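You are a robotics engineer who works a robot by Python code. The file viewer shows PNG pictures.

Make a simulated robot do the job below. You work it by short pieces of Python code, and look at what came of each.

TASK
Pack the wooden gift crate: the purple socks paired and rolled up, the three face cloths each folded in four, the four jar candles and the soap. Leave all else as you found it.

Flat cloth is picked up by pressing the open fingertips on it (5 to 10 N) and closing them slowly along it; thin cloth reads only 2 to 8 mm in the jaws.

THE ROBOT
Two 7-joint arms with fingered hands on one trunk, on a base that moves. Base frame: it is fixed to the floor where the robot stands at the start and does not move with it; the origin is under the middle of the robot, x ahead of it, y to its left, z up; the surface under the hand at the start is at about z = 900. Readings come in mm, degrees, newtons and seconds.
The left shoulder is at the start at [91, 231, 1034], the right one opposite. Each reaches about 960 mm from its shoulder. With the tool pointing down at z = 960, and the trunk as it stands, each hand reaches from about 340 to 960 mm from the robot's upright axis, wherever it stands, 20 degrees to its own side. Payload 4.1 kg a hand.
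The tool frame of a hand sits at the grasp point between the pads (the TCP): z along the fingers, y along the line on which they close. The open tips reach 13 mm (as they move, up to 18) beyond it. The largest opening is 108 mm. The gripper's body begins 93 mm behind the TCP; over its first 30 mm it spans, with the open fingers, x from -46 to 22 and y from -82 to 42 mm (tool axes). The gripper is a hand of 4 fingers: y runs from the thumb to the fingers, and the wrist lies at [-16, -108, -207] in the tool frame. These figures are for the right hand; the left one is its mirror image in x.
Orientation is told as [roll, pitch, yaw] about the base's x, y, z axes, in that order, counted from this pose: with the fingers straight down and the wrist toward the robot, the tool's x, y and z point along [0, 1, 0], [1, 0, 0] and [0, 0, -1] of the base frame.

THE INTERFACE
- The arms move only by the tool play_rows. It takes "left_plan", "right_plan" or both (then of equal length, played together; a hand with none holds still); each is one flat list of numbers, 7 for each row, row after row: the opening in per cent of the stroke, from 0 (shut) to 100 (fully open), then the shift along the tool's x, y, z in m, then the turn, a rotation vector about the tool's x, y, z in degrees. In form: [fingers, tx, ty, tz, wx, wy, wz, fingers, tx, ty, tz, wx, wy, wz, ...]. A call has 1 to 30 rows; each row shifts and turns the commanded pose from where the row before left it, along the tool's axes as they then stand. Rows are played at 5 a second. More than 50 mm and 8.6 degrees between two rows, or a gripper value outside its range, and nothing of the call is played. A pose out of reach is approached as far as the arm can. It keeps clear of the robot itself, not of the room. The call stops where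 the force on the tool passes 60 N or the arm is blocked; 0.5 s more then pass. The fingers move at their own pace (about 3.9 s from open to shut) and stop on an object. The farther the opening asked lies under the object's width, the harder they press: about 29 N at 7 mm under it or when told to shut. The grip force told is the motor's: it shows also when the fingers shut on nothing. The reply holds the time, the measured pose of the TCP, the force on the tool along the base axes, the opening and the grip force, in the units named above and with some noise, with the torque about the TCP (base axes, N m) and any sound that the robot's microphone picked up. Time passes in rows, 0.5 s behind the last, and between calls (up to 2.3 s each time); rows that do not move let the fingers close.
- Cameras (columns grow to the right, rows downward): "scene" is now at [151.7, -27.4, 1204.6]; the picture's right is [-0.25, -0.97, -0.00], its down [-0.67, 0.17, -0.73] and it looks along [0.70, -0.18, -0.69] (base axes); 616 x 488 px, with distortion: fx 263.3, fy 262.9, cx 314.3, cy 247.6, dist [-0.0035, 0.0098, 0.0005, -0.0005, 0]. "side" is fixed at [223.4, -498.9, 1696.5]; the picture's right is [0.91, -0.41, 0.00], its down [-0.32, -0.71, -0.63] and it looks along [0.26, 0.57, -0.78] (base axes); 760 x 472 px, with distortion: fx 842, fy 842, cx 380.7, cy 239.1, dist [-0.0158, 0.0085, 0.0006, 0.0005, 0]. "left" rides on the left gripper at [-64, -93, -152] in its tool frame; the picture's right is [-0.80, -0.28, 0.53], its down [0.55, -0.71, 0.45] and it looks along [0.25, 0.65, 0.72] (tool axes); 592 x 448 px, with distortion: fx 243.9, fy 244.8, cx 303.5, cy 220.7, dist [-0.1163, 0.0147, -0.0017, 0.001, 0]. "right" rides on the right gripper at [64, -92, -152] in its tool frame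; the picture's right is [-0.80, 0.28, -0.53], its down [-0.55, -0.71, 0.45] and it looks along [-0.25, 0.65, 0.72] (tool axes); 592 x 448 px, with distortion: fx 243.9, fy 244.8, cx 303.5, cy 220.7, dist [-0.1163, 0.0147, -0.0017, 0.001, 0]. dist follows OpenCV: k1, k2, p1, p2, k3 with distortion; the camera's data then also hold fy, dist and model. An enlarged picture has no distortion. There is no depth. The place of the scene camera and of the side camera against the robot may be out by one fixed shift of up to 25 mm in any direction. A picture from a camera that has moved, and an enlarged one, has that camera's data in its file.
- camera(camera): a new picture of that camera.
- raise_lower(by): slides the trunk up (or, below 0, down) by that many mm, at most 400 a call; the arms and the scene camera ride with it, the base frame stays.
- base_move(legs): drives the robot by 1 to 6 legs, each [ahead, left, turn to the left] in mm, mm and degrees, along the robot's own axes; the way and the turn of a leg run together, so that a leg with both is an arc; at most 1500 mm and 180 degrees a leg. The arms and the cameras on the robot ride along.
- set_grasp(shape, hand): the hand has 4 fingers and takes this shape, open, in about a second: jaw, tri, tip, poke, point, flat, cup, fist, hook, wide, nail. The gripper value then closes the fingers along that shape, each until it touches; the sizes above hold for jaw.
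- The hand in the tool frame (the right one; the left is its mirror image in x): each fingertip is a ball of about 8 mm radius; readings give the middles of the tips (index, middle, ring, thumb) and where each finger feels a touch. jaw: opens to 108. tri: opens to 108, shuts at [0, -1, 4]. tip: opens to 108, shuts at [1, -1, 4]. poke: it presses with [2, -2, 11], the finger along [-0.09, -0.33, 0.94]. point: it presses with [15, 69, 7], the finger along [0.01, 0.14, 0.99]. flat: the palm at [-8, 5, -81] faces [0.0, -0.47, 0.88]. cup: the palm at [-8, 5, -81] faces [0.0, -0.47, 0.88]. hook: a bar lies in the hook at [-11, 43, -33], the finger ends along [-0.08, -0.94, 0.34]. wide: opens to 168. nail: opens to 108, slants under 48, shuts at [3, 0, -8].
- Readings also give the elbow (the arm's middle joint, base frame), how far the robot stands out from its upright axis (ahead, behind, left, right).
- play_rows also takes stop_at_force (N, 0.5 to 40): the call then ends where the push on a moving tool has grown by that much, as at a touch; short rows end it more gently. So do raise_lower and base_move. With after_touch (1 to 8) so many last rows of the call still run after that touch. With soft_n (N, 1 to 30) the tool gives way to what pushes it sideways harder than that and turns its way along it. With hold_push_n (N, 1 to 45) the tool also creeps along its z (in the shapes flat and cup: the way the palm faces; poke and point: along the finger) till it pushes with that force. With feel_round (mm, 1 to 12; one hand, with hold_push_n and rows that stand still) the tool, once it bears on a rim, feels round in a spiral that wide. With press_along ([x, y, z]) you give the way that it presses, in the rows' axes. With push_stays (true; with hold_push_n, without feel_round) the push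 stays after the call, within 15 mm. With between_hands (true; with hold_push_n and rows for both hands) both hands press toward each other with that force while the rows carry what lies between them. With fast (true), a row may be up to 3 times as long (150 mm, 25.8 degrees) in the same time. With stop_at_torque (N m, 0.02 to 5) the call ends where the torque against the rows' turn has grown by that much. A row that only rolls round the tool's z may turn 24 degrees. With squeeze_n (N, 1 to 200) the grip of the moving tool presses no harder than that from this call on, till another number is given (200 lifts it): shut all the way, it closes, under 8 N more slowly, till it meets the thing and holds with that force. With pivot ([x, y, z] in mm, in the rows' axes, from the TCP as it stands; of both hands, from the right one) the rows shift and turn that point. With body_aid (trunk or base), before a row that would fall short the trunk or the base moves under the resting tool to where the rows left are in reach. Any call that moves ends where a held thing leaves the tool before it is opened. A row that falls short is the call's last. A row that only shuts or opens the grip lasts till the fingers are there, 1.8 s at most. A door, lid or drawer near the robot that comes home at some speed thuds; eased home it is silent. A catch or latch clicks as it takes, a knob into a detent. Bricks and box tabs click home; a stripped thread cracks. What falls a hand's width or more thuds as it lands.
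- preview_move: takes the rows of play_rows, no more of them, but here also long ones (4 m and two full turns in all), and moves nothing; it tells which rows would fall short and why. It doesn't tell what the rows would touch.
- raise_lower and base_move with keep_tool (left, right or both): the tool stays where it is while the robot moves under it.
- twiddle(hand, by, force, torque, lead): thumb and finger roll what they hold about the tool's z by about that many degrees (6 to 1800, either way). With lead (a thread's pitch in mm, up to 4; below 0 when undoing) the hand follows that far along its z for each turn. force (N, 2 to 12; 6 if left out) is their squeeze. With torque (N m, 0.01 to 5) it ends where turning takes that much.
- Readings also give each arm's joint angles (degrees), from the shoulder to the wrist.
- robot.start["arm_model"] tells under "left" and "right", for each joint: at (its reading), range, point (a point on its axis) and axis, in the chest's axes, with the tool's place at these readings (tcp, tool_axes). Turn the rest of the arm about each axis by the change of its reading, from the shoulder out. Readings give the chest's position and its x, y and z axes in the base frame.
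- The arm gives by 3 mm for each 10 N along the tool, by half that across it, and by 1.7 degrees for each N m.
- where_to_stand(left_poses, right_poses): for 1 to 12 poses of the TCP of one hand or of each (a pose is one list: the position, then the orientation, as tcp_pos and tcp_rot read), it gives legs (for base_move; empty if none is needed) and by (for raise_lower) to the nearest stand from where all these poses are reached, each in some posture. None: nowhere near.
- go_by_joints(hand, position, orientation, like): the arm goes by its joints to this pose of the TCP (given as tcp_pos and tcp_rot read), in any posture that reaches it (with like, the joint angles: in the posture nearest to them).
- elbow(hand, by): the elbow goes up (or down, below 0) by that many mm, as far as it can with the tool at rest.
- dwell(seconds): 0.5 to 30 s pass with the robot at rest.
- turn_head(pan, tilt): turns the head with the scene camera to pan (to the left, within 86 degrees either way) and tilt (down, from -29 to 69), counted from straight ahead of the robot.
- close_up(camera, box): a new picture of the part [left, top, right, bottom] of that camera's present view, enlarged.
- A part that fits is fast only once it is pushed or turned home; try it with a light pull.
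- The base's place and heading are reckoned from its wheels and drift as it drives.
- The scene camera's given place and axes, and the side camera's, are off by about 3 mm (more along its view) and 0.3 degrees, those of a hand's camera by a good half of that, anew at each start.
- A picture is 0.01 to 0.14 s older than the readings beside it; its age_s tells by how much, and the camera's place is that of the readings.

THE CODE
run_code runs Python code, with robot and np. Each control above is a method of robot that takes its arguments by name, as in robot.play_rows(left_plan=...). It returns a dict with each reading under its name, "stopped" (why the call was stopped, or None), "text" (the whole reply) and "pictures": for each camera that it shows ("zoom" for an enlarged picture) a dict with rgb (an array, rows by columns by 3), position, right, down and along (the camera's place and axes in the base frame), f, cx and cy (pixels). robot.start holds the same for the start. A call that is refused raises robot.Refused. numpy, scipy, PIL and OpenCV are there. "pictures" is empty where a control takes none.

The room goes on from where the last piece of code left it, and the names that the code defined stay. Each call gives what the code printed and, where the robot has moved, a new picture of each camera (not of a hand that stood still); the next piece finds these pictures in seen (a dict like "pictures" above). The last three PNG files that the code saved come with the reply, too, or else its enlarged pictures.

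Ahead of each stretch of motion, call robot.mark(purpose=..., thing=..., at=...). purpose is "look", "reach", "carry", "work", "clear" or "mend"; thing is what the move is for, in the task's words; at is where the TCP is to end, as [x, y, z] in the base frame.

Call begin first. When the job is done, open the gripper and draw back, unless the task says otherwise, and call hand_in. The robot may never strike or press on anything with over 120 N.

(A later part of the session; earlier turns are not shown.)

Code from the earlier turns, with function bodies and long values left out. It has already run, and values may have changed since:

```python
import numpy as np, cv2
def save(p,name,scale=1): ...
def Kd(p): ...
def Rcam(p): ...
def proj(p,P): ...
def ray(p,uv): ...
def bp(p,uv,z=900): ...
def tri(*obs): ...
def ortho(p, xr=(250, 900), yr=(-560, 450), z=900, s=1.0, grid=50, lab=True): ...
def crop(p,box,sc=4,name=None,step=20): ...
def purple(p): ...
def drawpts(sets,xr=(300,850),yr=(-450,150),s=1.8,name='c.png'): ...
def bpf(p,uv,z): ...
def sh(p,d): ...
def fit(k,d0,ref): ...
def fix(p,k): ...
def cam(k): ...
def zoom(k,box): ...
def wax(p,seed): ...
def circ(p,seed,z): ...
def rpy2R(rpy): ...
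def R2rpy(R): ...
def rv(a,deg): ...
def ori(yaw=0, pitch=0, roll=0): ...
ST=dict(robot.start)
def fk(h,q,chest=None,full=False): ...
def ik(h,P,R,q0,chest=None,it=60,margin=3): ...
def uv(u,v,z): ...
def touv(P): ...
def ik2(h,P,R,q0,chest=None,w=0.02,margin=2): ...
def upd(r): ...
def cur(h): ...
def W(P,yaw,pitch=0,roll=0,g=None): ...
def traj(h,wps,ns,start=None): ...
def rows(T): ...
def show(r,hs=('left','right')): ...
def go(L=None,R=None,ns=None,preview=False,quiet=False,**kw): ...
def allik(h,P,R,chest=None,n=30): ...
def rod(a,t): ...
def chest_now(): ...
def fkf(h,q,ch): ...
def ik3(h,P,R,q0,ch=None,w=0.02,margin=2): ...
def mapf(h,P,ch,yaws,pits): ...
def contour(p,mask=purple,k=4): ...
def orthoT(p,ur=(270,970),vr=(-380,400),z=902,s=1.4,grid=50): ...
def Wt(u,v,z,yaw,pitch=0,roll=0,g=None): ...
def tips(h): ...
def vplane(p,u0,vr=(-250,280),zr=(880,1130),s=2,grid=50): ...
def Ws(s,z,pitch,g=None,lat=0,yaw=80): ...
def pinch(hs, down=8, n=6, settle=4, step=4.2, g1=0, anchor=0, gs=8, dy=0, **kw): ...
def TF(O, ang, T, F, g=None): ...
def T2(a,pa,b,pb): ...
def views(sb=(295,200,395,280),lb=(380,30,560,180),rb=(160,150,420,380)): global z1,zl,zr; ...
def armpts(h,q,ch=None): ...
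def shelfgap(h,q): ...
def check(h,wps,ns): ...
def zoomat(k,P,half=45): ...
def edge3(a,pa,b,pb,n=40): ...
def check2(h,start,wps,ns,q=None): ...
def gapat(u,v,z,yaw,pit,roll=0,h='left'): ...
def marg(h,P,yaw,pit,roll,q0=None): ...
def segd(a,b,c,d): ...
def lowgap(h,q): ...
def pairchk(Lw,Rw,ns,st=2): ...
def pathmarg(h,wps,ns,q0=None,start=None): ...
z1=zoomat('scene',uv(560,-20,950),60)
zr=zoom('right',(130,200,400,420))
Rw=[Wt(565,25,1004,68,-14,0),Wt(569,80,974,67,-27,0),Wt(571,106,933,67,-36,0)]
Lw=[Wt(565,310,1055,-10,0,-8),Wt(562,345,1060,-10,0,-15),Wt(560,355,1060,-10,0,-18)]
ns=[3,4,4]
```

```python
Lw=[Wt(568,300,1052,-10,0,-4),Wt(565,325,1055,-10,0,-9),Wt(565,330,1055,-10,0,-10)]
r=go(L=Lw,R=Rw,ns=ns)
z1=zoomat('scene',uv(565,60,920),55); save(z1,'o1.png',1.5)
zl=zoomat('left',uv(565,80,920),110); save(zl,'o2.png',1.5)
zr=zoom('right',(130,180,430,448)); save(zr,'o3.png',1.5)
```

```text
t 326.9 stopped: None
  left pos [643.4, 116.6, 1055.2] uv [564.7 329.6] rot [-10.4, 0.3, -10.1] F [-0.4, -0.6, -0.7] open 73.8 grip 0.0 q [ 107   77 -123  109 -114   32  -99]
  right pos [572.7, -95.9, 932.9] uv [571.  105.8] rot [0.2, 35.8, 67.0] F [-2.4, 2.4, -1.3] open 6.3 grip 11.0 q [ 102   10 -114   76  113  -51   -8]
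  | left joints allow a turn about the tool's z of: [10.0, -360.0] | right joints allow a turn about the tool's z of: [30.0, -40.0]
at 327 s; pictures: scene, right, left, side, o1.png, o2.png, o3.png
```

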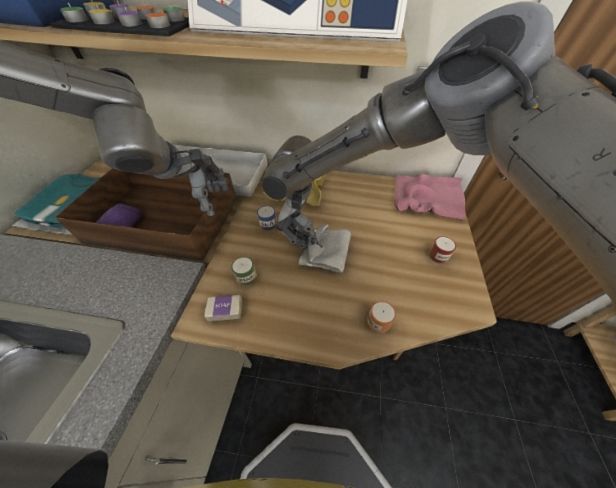

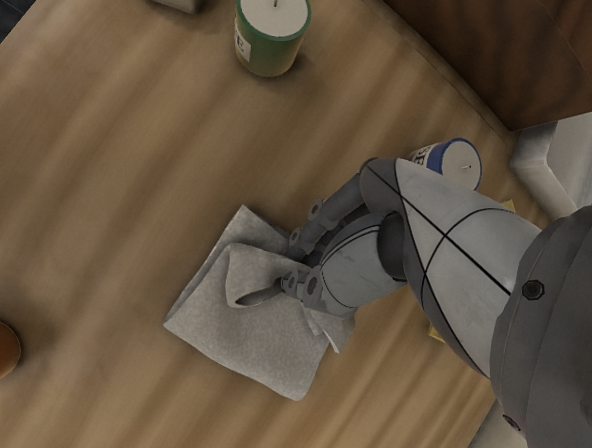

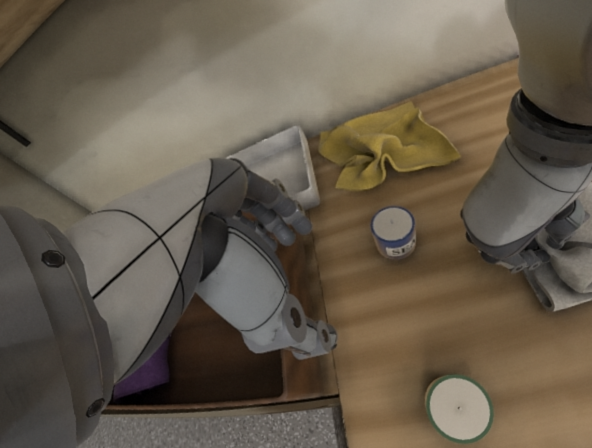

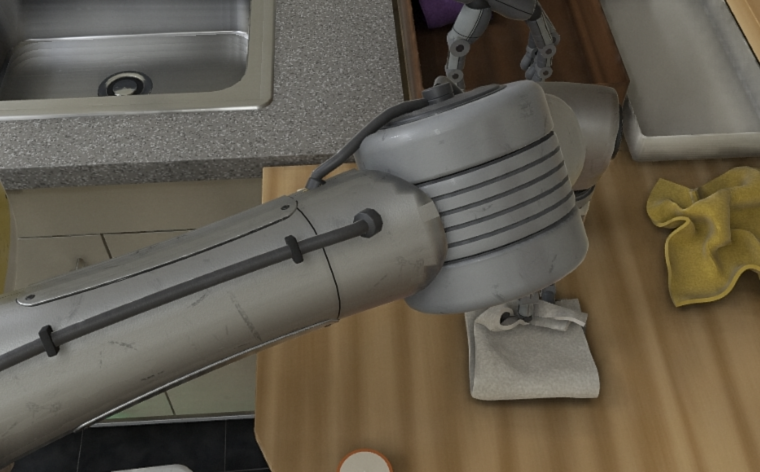

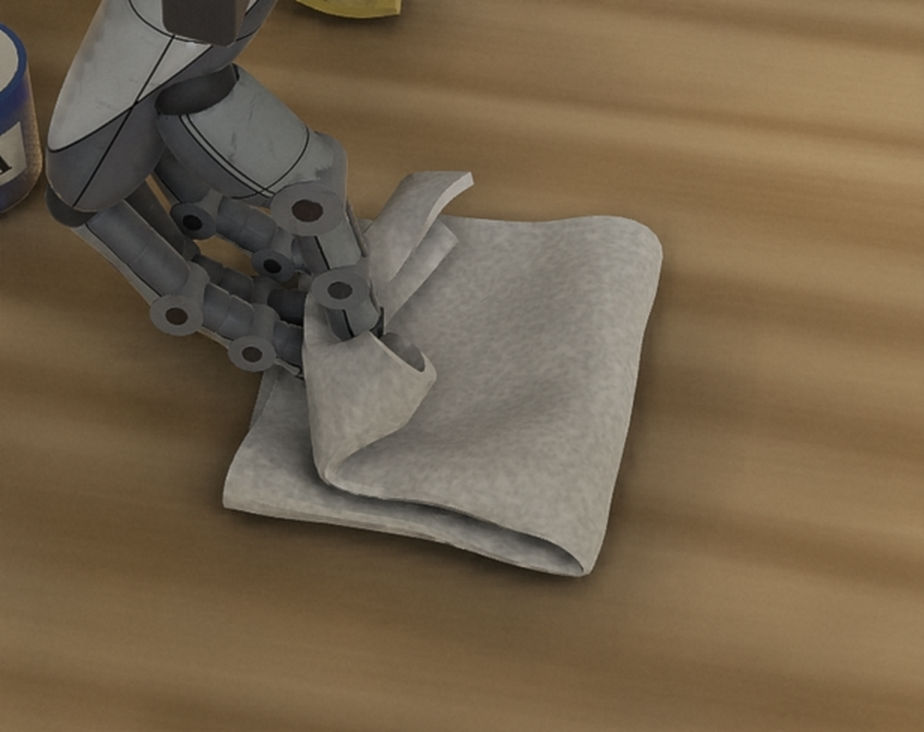

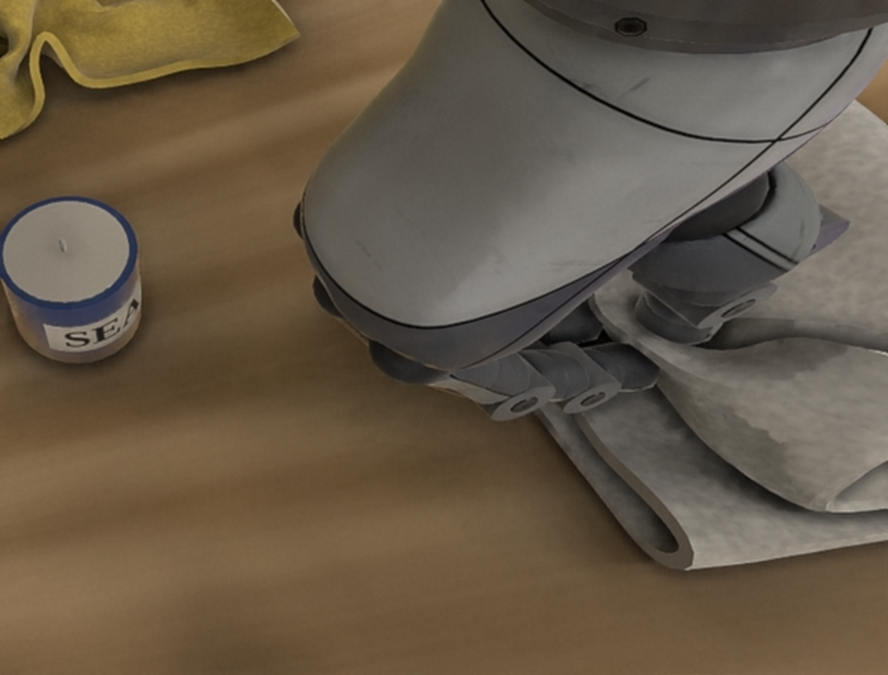

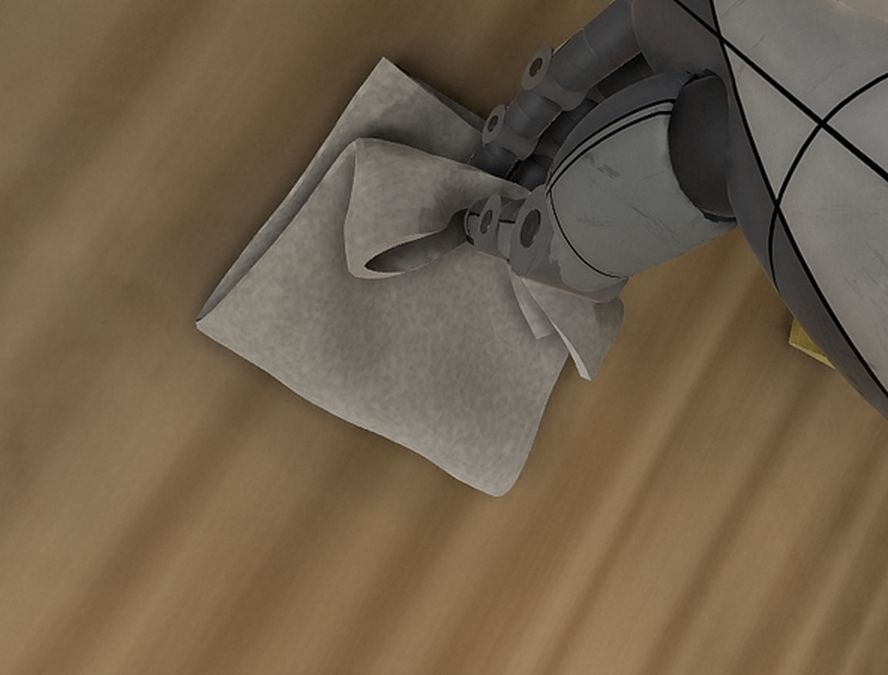

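```python
d=cam('side'); r_=cam('right')
print('fold near',T2(d,(472,399),zr,(197/1.5,323/1.5)),'fold far',T2(d,(598,394),zr,(503/1.5,494/1.5)))
print('low near-left',T2(z1,(223/1.5,500/1.5),zr,(385/1.5,58/1.5)))
print('ear bend',T2(z1,(325/1.5,480/1.5),zr,(357/1.5,140/1.5)),'ear tip',T2(z1,(436/1.5,372/1.5),zr,(355/1.5,275/1.5)))
print('far ear tip',T2(z1,(472/1.5,178/1.5),zr,(587/1.5,379/1.5)))
print(tips('right'))
O=(571,0); ang=87
Rw=[Wt(571,110,938,67,-52,0),TF((565.5,0),ang,(108,946),(128,922)),TF((565.5,0),ang,(112,940),(158,919)),TF((565.5,0),ang,(125,960),(175,950))]
for w in Rw: print(touv(w[:3]),w[3:])
go(R=Rw,ns=[3,3,4,3],preview=True); pairchk(None,Rw,[3,3,4,3],2)
```

```text
fold near ([501.8, 12.9, 908.1], [0.2, 0.2]) fold far ([630.3, 3.3, 922.3], [3.8, 3.8])
low near-left ([510.0, 128.2, 910.9], [0.3, 0.3])
ear bend ([516.4, 97.4, 919.3], [0.0, 0.0]) ear tip ([534.5, 67.0, 955.0], [0.5, 0.5])
far ear tip ([623.8, 66.2, 949.1], [0.6, 0.6])
[[562.3 110.  924.9]
 [580.8 111.2 923.4]
 [598.  108.5 928.7]
 [569.6  96.6 935.5]]
[571. 110. 938.] [ 67. -52.   0.  nan]
[571.8 120.3 936.2] [ 67.  -49.2   0.   13.8]
[572.6 136.1 932.5] [ 67.  -23.5   0.   31.8]
[573.4 150.4 958.2] [ 67.  -10.3   0.   32.2]
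right max step 13.7 max turn 8.0
every row is in reach
right fingertips at the last pose, as now bent (base frame): [[585.0, -45.0, 953.0], [602.0, -49.0, 952.0], [617.0, -60.0, 956.0], [586.0, -63.0, 957.0]]
0 arms 83 | shelf 128 101 | low ('pine', 186) ('sea', 95)
2 arms 33 | shelf 128 107 | low ('pine', 186) ('sea', 75)
4 arms 15 | shelf 128 111 | low ('pine', 186) ('sea', 66)
6 arms 16 | shelf 128 109 | low ('pine', 186) ('sea', 66)
8 arms 52 | shelf 128 101 | low ('pine', 186) ('sea', 80)
10 arms 106 | shelf 128 101 | low ('pine', 186) ('sea', 98)
12 arms 140 | shelf 128 92 | low ('pine', 186) ('sea', 120)
13 arms 142 | shelf 128 89 | low ('pine', 186) ('sea', 126)
at 327 s; pictures: scene, side
```

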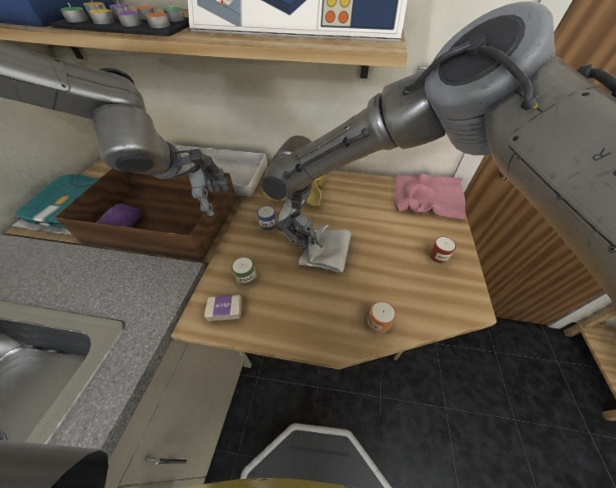

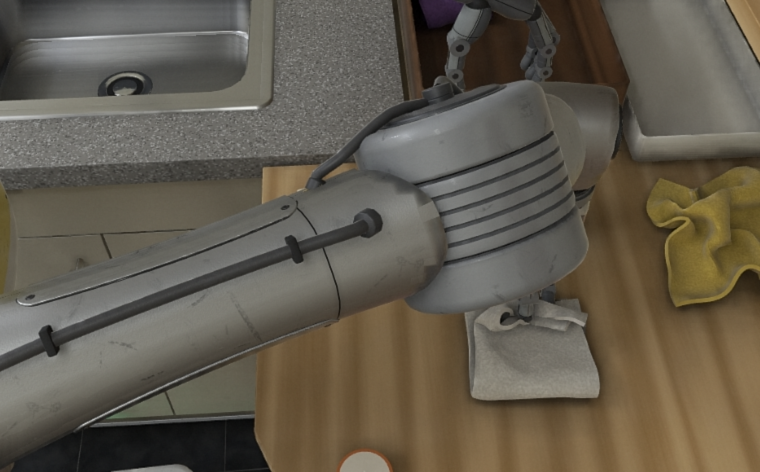

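```python
Rw=[TF((565.5,0),ang,(99,938),(121,921)),TF((565.5,0),ang,(103,936),(154,918)),TF((565.5,0),ang,(108,962),(162,952))]
for w in Rw: print(touv(w[:3]),w[3:])
pairchk(None,Rw,[3,5,3],3)
robot.mark(purpose='clear',thing='white face cloth',at=Rw[-1][:3].tolist())
r=go(R=Rw,ns=[3,5,3])
z1=zoomat('scene',uv(565,70,920),55); save(z1,'o1.png',1.5)
zl=zoomat('left',uv(565,80,920),110); save(zl,'o2.png',1.5)
```

```text
[571.4 111.8 932.1] [ 67.  -36.7   0.   10.6]
[572.3 129.4 930.1] [ 67.  -18.4   0.   35.1]
[572.6 135.4 960.3] [67.  -9.5  0.  35.9]
0 arms 83 | shelf 128 101 | low ('pine', 186) ('sea', 95)
3 arms 74 | shelf 128 103 | low ('pine', 186) ('sea', 90)
6 arms 103 | shelf 128 102 | low ('pine', 186) ('sea', 99)
9 arms 146 | shelf 128 102 | low ('pine', 186) ('sea', 117)
11 arms 157 | shelf 128 89 | low ('pine', 186) ('sea', 137)
t 329.6 stopped: None
  right pos [584.4, -68.9, 961.0] uv [572.7 135.1] rot [0.1, 9.6, 67.1] F [-0.1, 2.4, -1.9] open 36.9 grip 0.0 q [ 101   23 -111   91  108  -26   -7]
  | right joints allow a turn about the tool's z of: [0.0, -70.0]
at 330 s; pictures: scene, right, side, o1.png, o2.png
```

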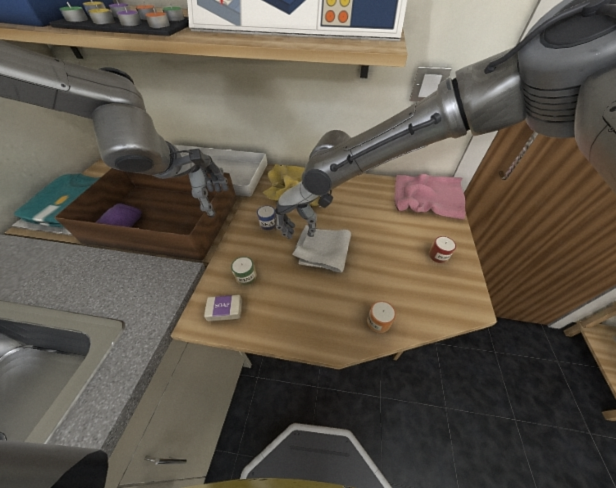

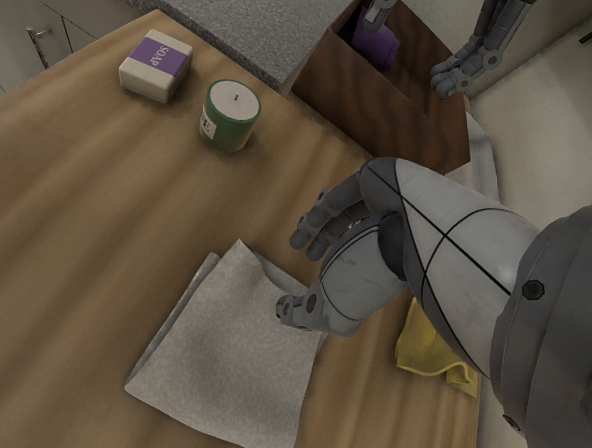

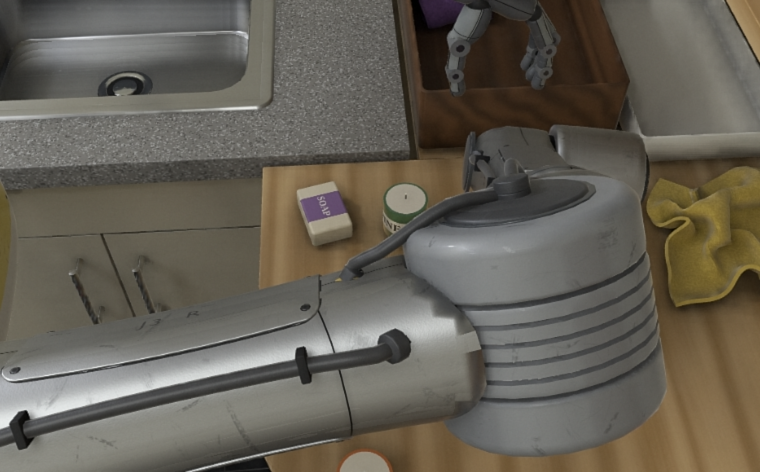

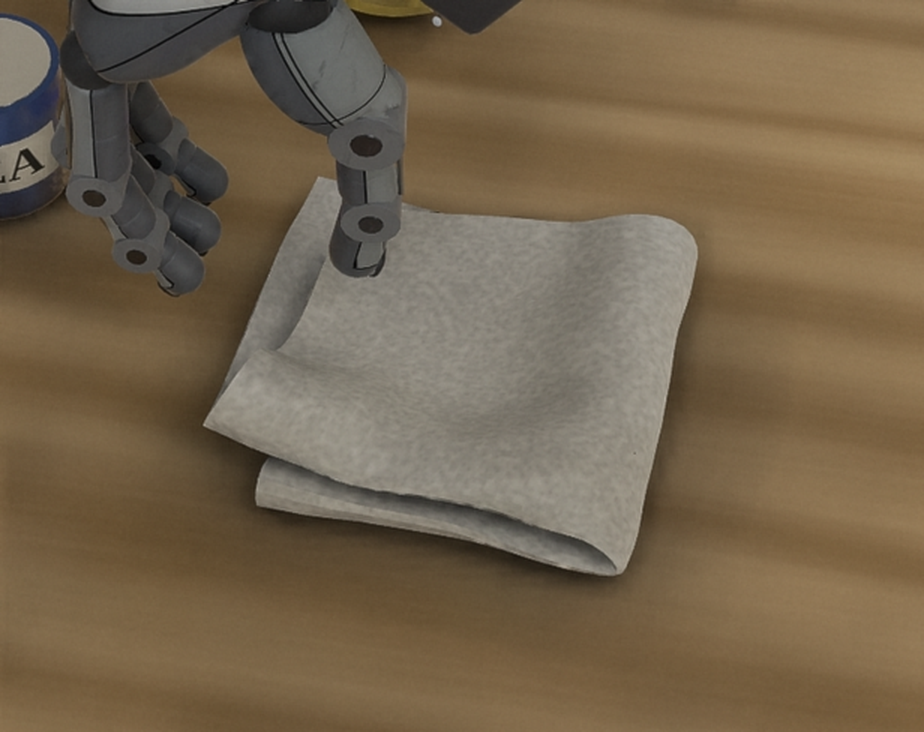

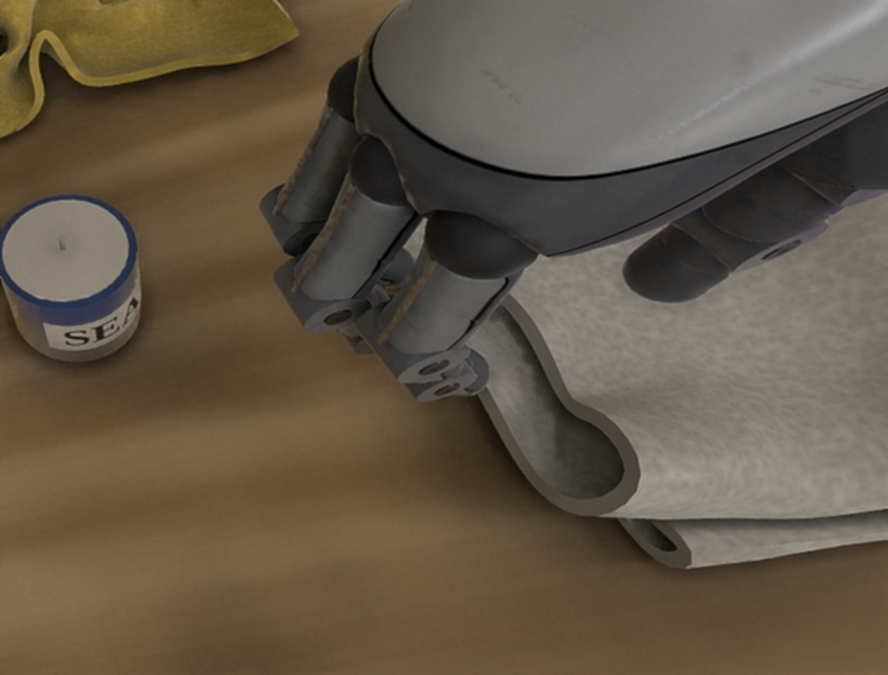

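```python
save(orthoT(z1,(470,670),(-30,180),922,3.5),'o1.png')
Rw=[Wt(580,60,1005,60,-3,0),Wt(610,-130,1035,25,3,0),Wt(670,-280,1020,-12,6,0,g=45),Wt(700,-315,1000,-20,8,0,g=45)]
Lw=[Wt(565,315,1052,-5,0,-10),Wt(566,230,1030,20,0,-9),Wt(568,110,990,55,1,-8,g=72),Wt(568,72,950,67,1.5,-8,g=72)]
ns=[4,6,6,4]
go(L=Lw,R=Rw,ns=ns,preview=True); pairchk(Lw,Rw,ns,2)
```

```text
left max step 23.7 max turn 6.6
right max step 35.6 max turn 7.2
right hand would fall short: row 12, 13, 14, 15, 17 (row 12: joint 3, 5 at its end (1 is at the shoulder); short by 30.0 mm and 8.0 degrees; another posture of the arm reaches the last pose; with body_aid the robot looks for a place from which the rows are in reach)
left fingertips at the last pose, as now bent (base frame): [[586.0, -89.0, 948.0], [568.0, -81.0, 945.0], [553.0, -74.0, 946.0], [538.0, -167.0, 944.0]]
right fingertips at the last pose, as now bent (base frame): [[578.0, -536.0, 998.0], [571.0, -554.0, 999.0], [566.0, -571.0, 1003.0], [523.0, -528.0, 992.0]]
0 arms 154 | shelf 125 88 | low ('pine', 185) ('sea', 138)
2 arms 173 | shelf 126 77 | low ('pine', 182) ('table', 162)
4 arms 211 | shelf 127 65 | low ('pine', 176) ('table', 185)
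6 arms 243 | shelf 127 76 | low ('pine', 167) ('spice', 196)
8 arms 269 | shelf 124 122 | low ('pine', 157) ('berry', 172)
10 arms 280 | shelf 118 166 | low ('pine', 150) ('berry', 155)
12 arms 260 | shelf 108 192 | low ('pine', 153) ('berry', 145)
14 arms 232 | shelf 96 221 | low ('pine', 168) ('berry', 139)
16 arms 203 | shelf 90 244 | low ('table', 165) ('berry', 132)
18 arms 178 | shelf 97 255 | low ('table', 141) ('berry', 124)
20 arms 165 | shelf 105 259 | low ('table', 125) ('berry', 118)
at 330 s; pictures: scene, side, o1.png
```

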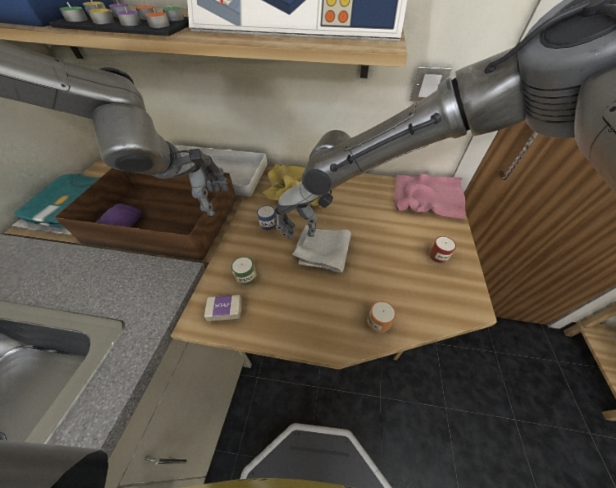

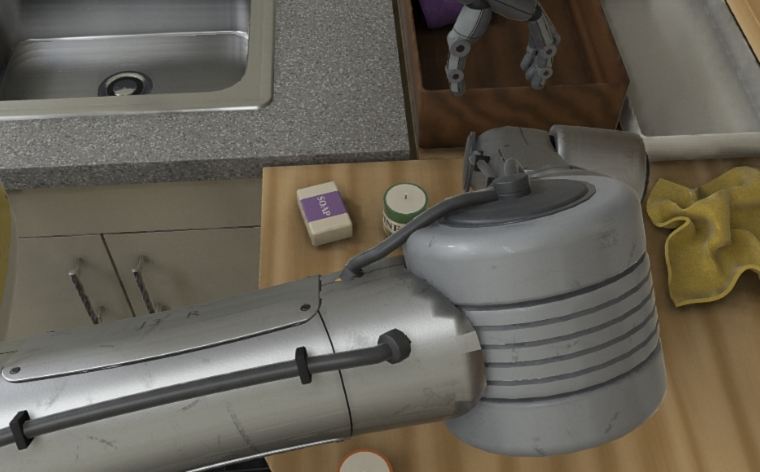

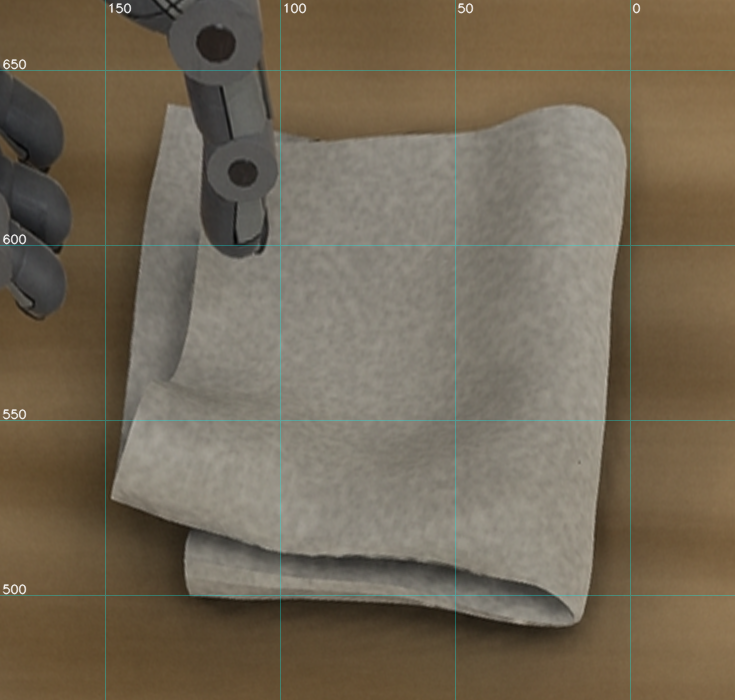

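```python
for Rw in ([Wt(580,60,1005,66,0,0),Wt(620,-160,1035,55,15,0),Wt(680,-300,1020,15,20,0,g=45),Wt(700,-315,1000,-18,10,0,g=45)],
           [Wt(580,60,1005,66,-3,0),Wt(640,-170,1035,60,0,0),Wt(700,-310,1020,18,3,0,g=45),Wt(700,-315,1000,-18,8,0,g=45)],
           [Wt(580,60,1005,60,0,-5),Wt(620,-130,1035,25,10,-15),Wt(680,-280,1020,-12,10,-10,g=45),Wt(700,-315,1000,-20,8,0,g=45)],
           [Wt(580,60,1005,60,3,3),Wt(620,-130,1035,25,20,10),Wt(680,-280,1020,-12,20,10,g=45),Wt(700,-315,1000,-20,10,5,g=45)]):
    go(R=Rw,ns=[4,6,6,5],preview=True)
```

```text
right max step 42.6 max turn 9.1
right hand would fall short: row 19, 20, 21 (row 19: joint 3, 5 at its end (1 is at the shoulder); short by 3.0 mm and 6.0 degrees; another posture of the arm reaches the last pose; with body_aid the robot looks for a place from which the rows are in reach)
right fingertips at the last pose, as now bent (base frame): [[578.0, -535.0, 999.0], [572.0, -553.0, 1000.0], [567.0, -570.0, 1004.0], [523.0, -529.0, 991.0]]
right max step 45.7 max turn 9.6
every row is in reach
right fingertips at the last pose, as now bent (base frame): [[579.0, -535.0, 998.0], [573.0, -553.0, 999.0], [567.0, -571.0, 1003.0], [523.0, -529.0, 992.0]]
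right max step 36.0 max turn 7.5
every row is in reach
right fingertips at the last pose, as now bent (base frame): [[578.0, -536.0, 998.0], [572.0, -554.0, 999.0], [566.0, -571.0, 1003.0], [523.0, -528.0, 992.0]]
right max step 36.0 max turn 7.3
right hand would fall short: row 18, 19, 20 (row 18: joint 3, 5 at its end (1 is at the shoulder); short by 11.0 mm and 5.0 degrees; another posture of the arm reaches the last pose; with body_aid the robot looks for a place from which the rows are in reach)
right fingertips at the last pose, as now bent (base frame): [[578.0, -536.0, 1000.0], [572.0, -554.0, 999.0], [566.0, -571.0, 1001.0], [524.0, -527.0, 991.0]]
at 330 s; pictures: scene, side
```

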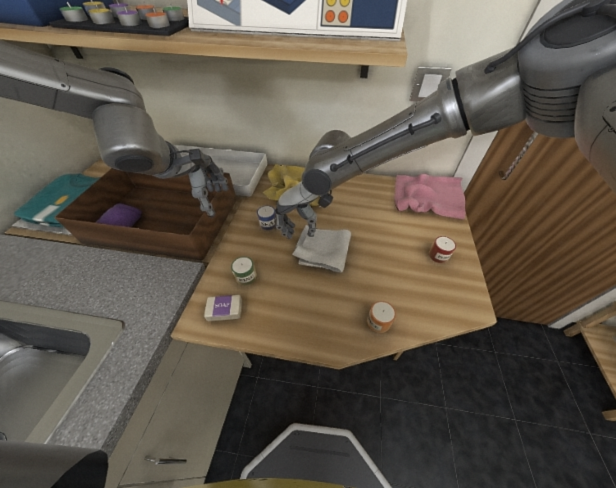

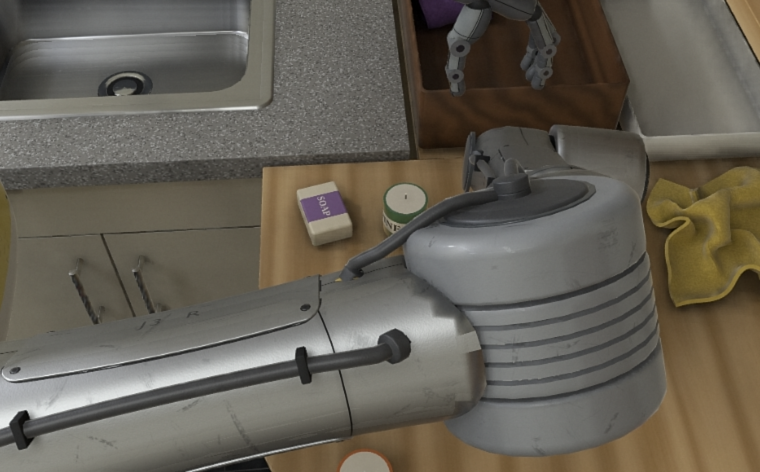

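```python
Rw=[Wt(585,60,1005,60,-10,0),Wt(630,-130,1035,28,-12,0),Wt(685,-280,1020,-8,-6,0,g=45),Wt(705,-315,1000,-20,2,0,g=45)]
Lw=[Wt(565,315,1052,-5,0,-10),Wt(566,230,1030,20,0,-9),Wt(568,105,990,55,1,-8,g=71.5),Wt(568,68.5,950,66,1,-8,g=71.5)]
ns=[4,6,6,4]
a={'right_plan':rows(traj('right',Rw,ns)).ravel().tolist()}
t=robot.preview_move(**a)['text']; print(t[:200])
assert 'every row' in t
robot.mark(purpose='reach',thing='white face cloth',at=uv(568,68.5,928).tolist())
r=go(L=Lw,R=Rw,ns=ns)
print(tips('left'))
z1=zoomat('scene',uv(565,70,920),55); save(z1,'o1.png',1.5)
```

```text
every row is in reach
right fingertips at the last pose, as now bent (base frame): [[583.0, -538.0, 995.0], [576.0, -556.0, 996.0], [571.0, -573.0, 1000.0], [527.0, -529.0, 995.0]]
t 334.9 stopped: None
  left pos [558.5, -129.8, 949.3] uv [569.2  69. ] rot [-8.0, -1.3, 66.1] F [0.1, -1.3, 0.8] open 75.4 grip 0.0 q [  94   18 -104   76  -99   94  -18]
  right pos [554.1, -537.3, 998.8] uv [ 704.5 -315.4] rot [-0.1, -1.9, -20.1] F [0.9, 1.1, -2.3] open 46.8 grip 0.0 q [  85   71 -112  104   40  -36   89]
  | left joints allow a turn about the tool's z of: [230.0, -210.0] | right joints allow a turn about the tool's z of: [140.0, -40.0]
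[[581.7 114.  947.7]
 [564.2 115.3 945.3]
 [545.9 117.6 946.9]
 [560.8  23.4 944.3]]
at 335 s; pictures: scene, right, left, side, o1.png
```

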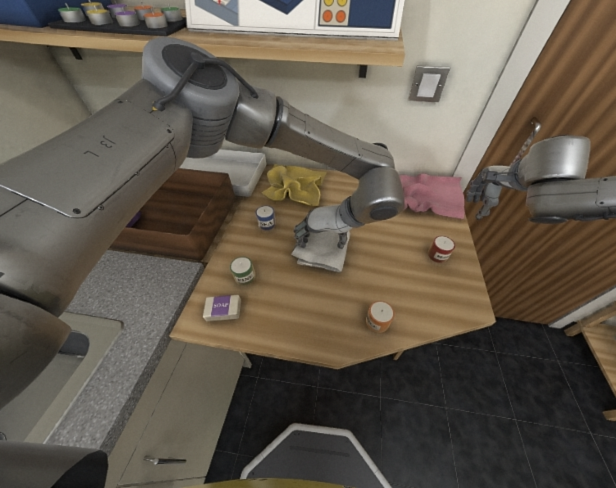

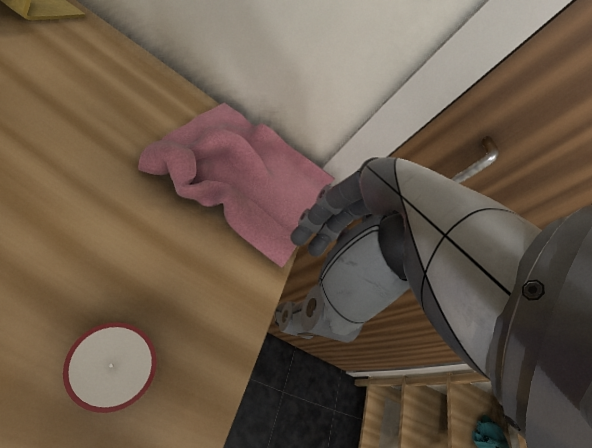

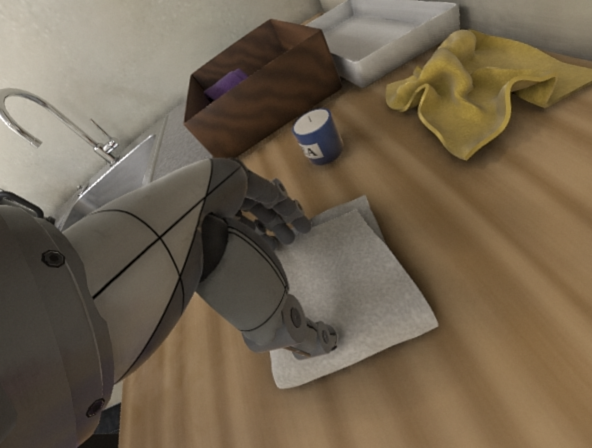

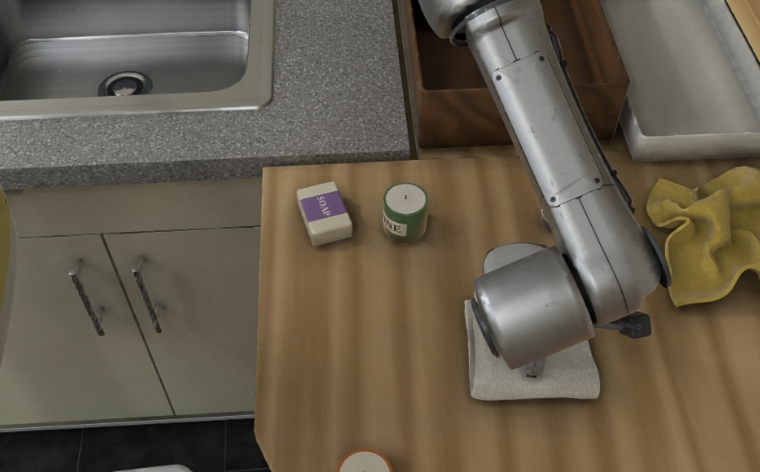

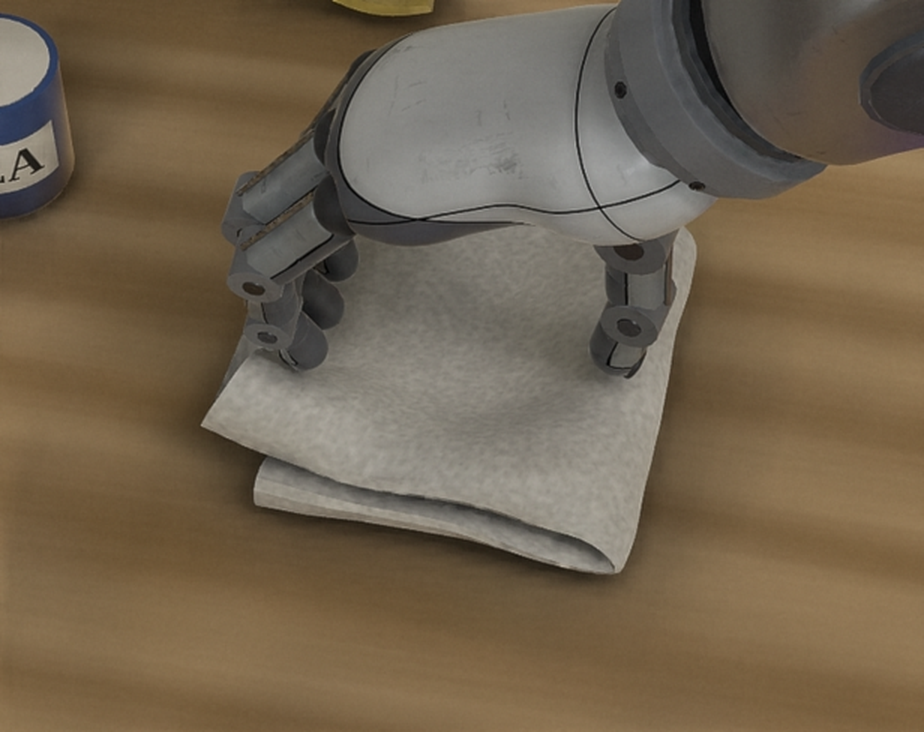

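```python
r=pinch(['left'],down=18,n=6,settle=4,g1=12,squeeze_n=12)
z1=zoomat('scene',uv(565,70,920),45); save(z1,'o1.png',1.5)
zl=zoom('left',(240,170,470,400)); save(zl,'o2.png',1.4)
```

```text
t 343.0 stopped: None
  left pos [560.1, -129.4, 925.7] uv [570.6  70. ] rot [-8.0, -1.6, 66.1] F [0.9, 1.3, 7.4] open 21.4 grip 12.0 q [  92   17 -105   73 -100   93  -18]
  | left_mean force: [0.8, 0.26, 4.63] | right_mean force: [-0.04, 1.31, -2.0] | left joints allow a turn about the tool's z of: [230.0, -200.0]
  tips left [[-8.7, 17.4, 4.2], [10.0, 20.4, 3.8], [27.3, 17.1, 1.3], [-0.2, -15.4, 2.2]] [[580.9, 86.8, 923.2], [562.6, 91.1, 921.1], [545.0, 89.0, 921.1], [570.0, 54.6, 923.1]]
at 343 s; pictures: scene, left, side, o1.png, o2.png
```

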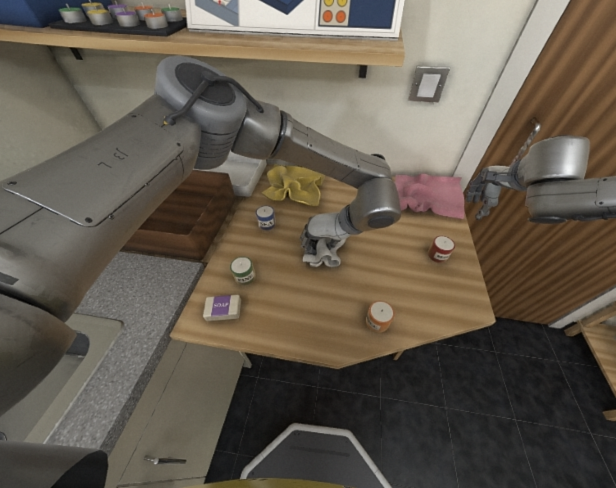

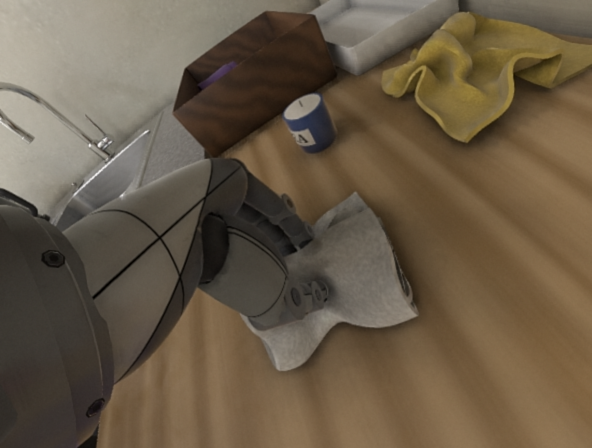

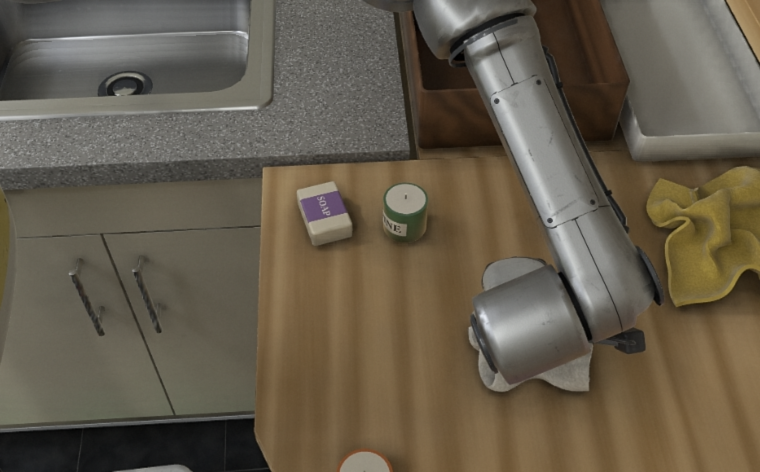

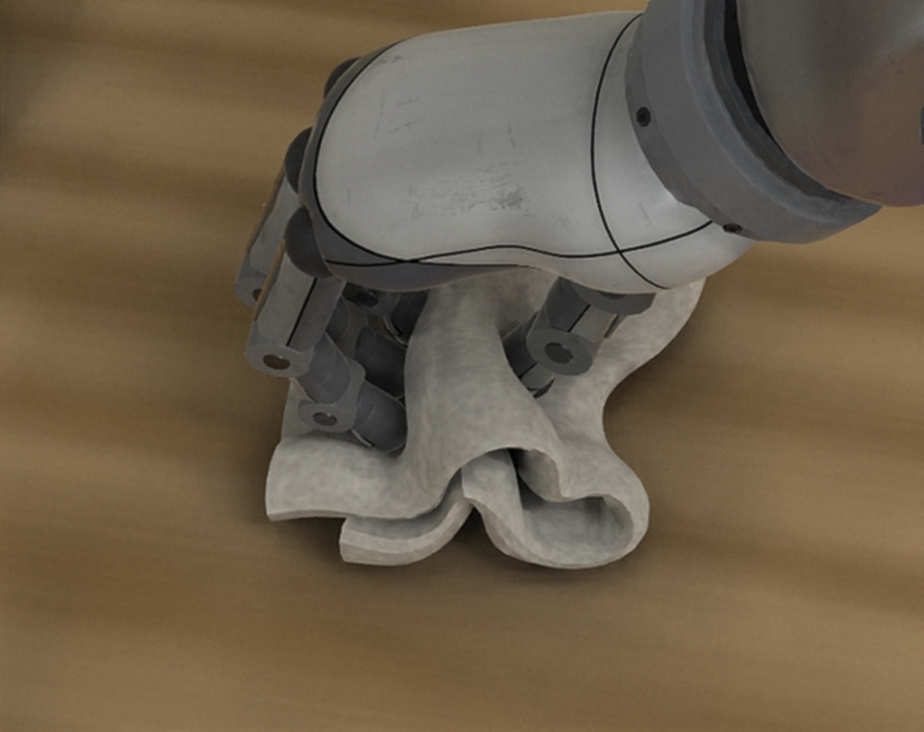

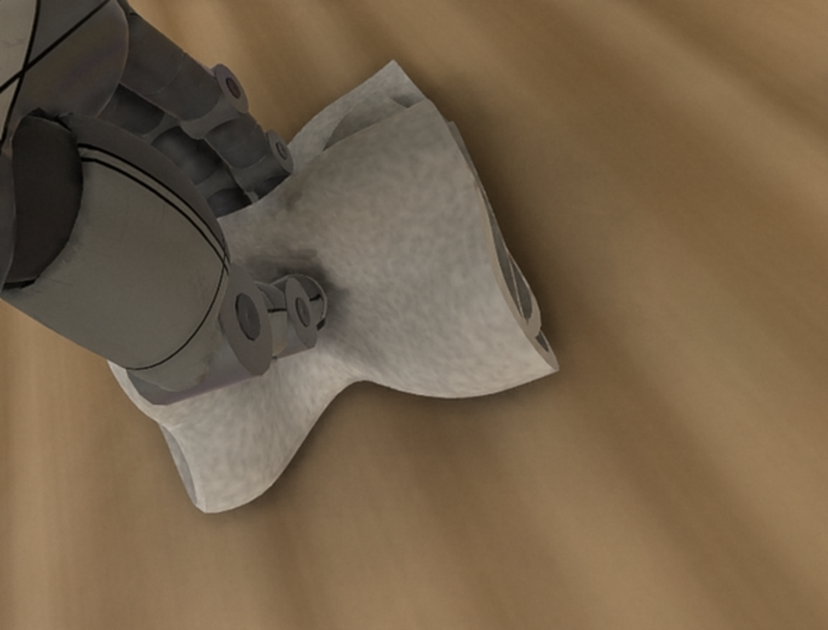

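```python
robot.mark(purpose='carry',thing='white face cloth',at=uv(675,665,930).tolist())
r=go(L=[Wt(570,74,955,66,2,-8),Wt(568,110,1005,66,3,-9)],ns=[3,3])
z1=zoomat('scene',np.array(ST['left_tcp_pos'])-[0,0,15],45); save(z1,'o1.png',1.5)
z2=zoomat('side',np.array(ST['left_tcp_pos'])-[0,0,25],120); save(z2,'o2.png',1.2)
```

```text
t 344.7 stopped: None
  left pos [570.0, -91.7, 1003.7] uv [567.  108.8] rot [-9.0, -2.7, 66.1] F [0.4, -1.4, -0.5] open 18.0 grip 12.0 q [  98   26 -104   84  -98   96  -18]
  | left joints allow a turn about the tool's z of: [220.0, -200.0]
at 345 s; pictures: scene, left, side, o1.png, o2.png
```

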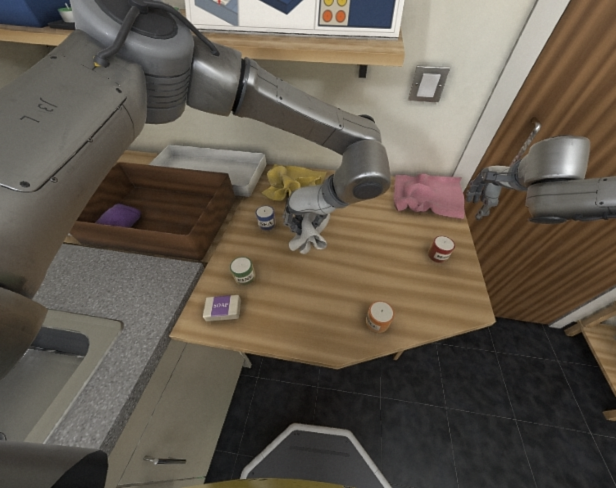

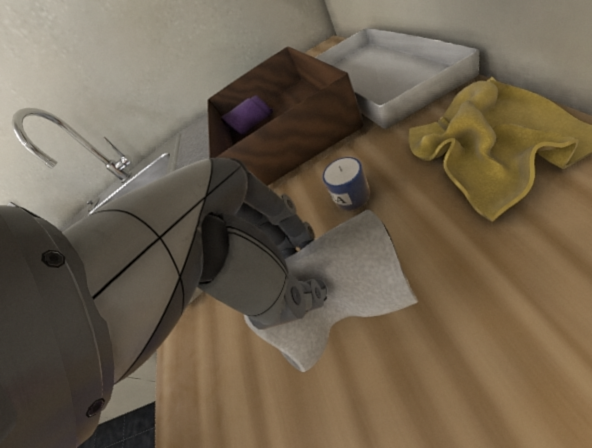

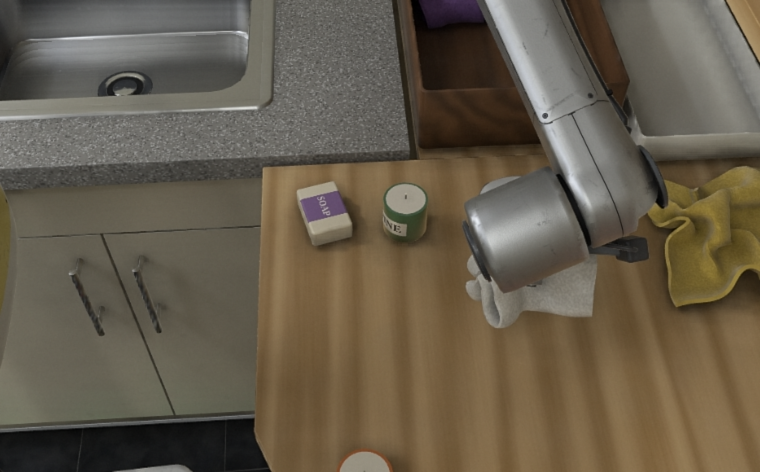

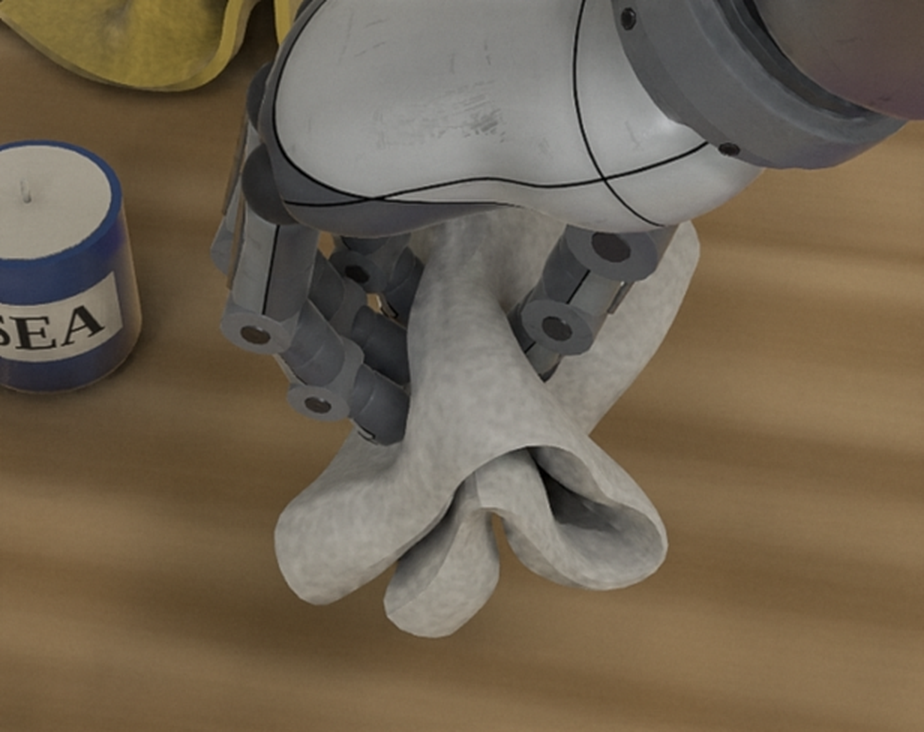

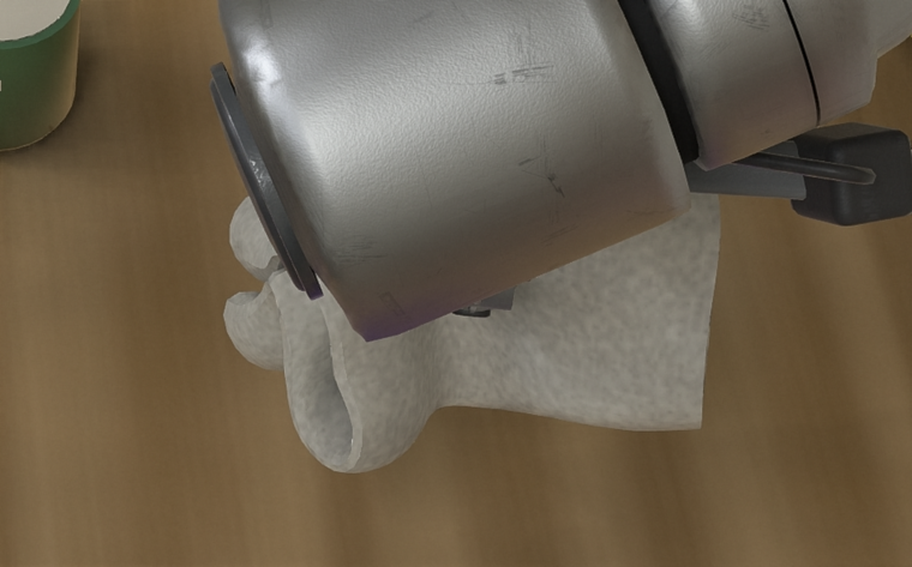

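```python
Lw=[Wt(562,230,1062,67,3,-10),Wt(568,400,1070,68,3,-11),Wt(625,560,1030,68,3,-12),Wt(674,655,992,69,2,-10)]
ns=[4,5,5,4]
go(L=Lw,ns=ns,preview=True); check('left',Lw,ns)
r=go(L=Lw,ns=ns)
z1=zoom('scene',(50,140,250,270)); save(z1,'o1.png',1.7)
```

```text
left max step 44.4 max turn 0.9
every row is in reach
left fingertips at the last pose, as now bent (base frame): [[873.0, 397.0, 990.0], [857.0, 404.0, 987.0], [839.0, 407.0, 986.0], [854.0, 372.0, 989.0]]
left shelf/wall gap [74, 63, 60, 63, 65, 62, 49, 37, 28, 29, 29]
t 349.7 stopped: None
  left pos [859.3, 384.2, 991.7] uv [676.1 654.9] rot [-10.3, -2.2, 69.1] F [-0.7, 0.8, 0.1] open 15.7 grip 10.9 q [  82   63 -109   49 -103   59  -76]
  | left joints allow a turn about the tool's z of: [50.0, -30.0]
at 350 s; pictures: scene, left, side, o1.png
```

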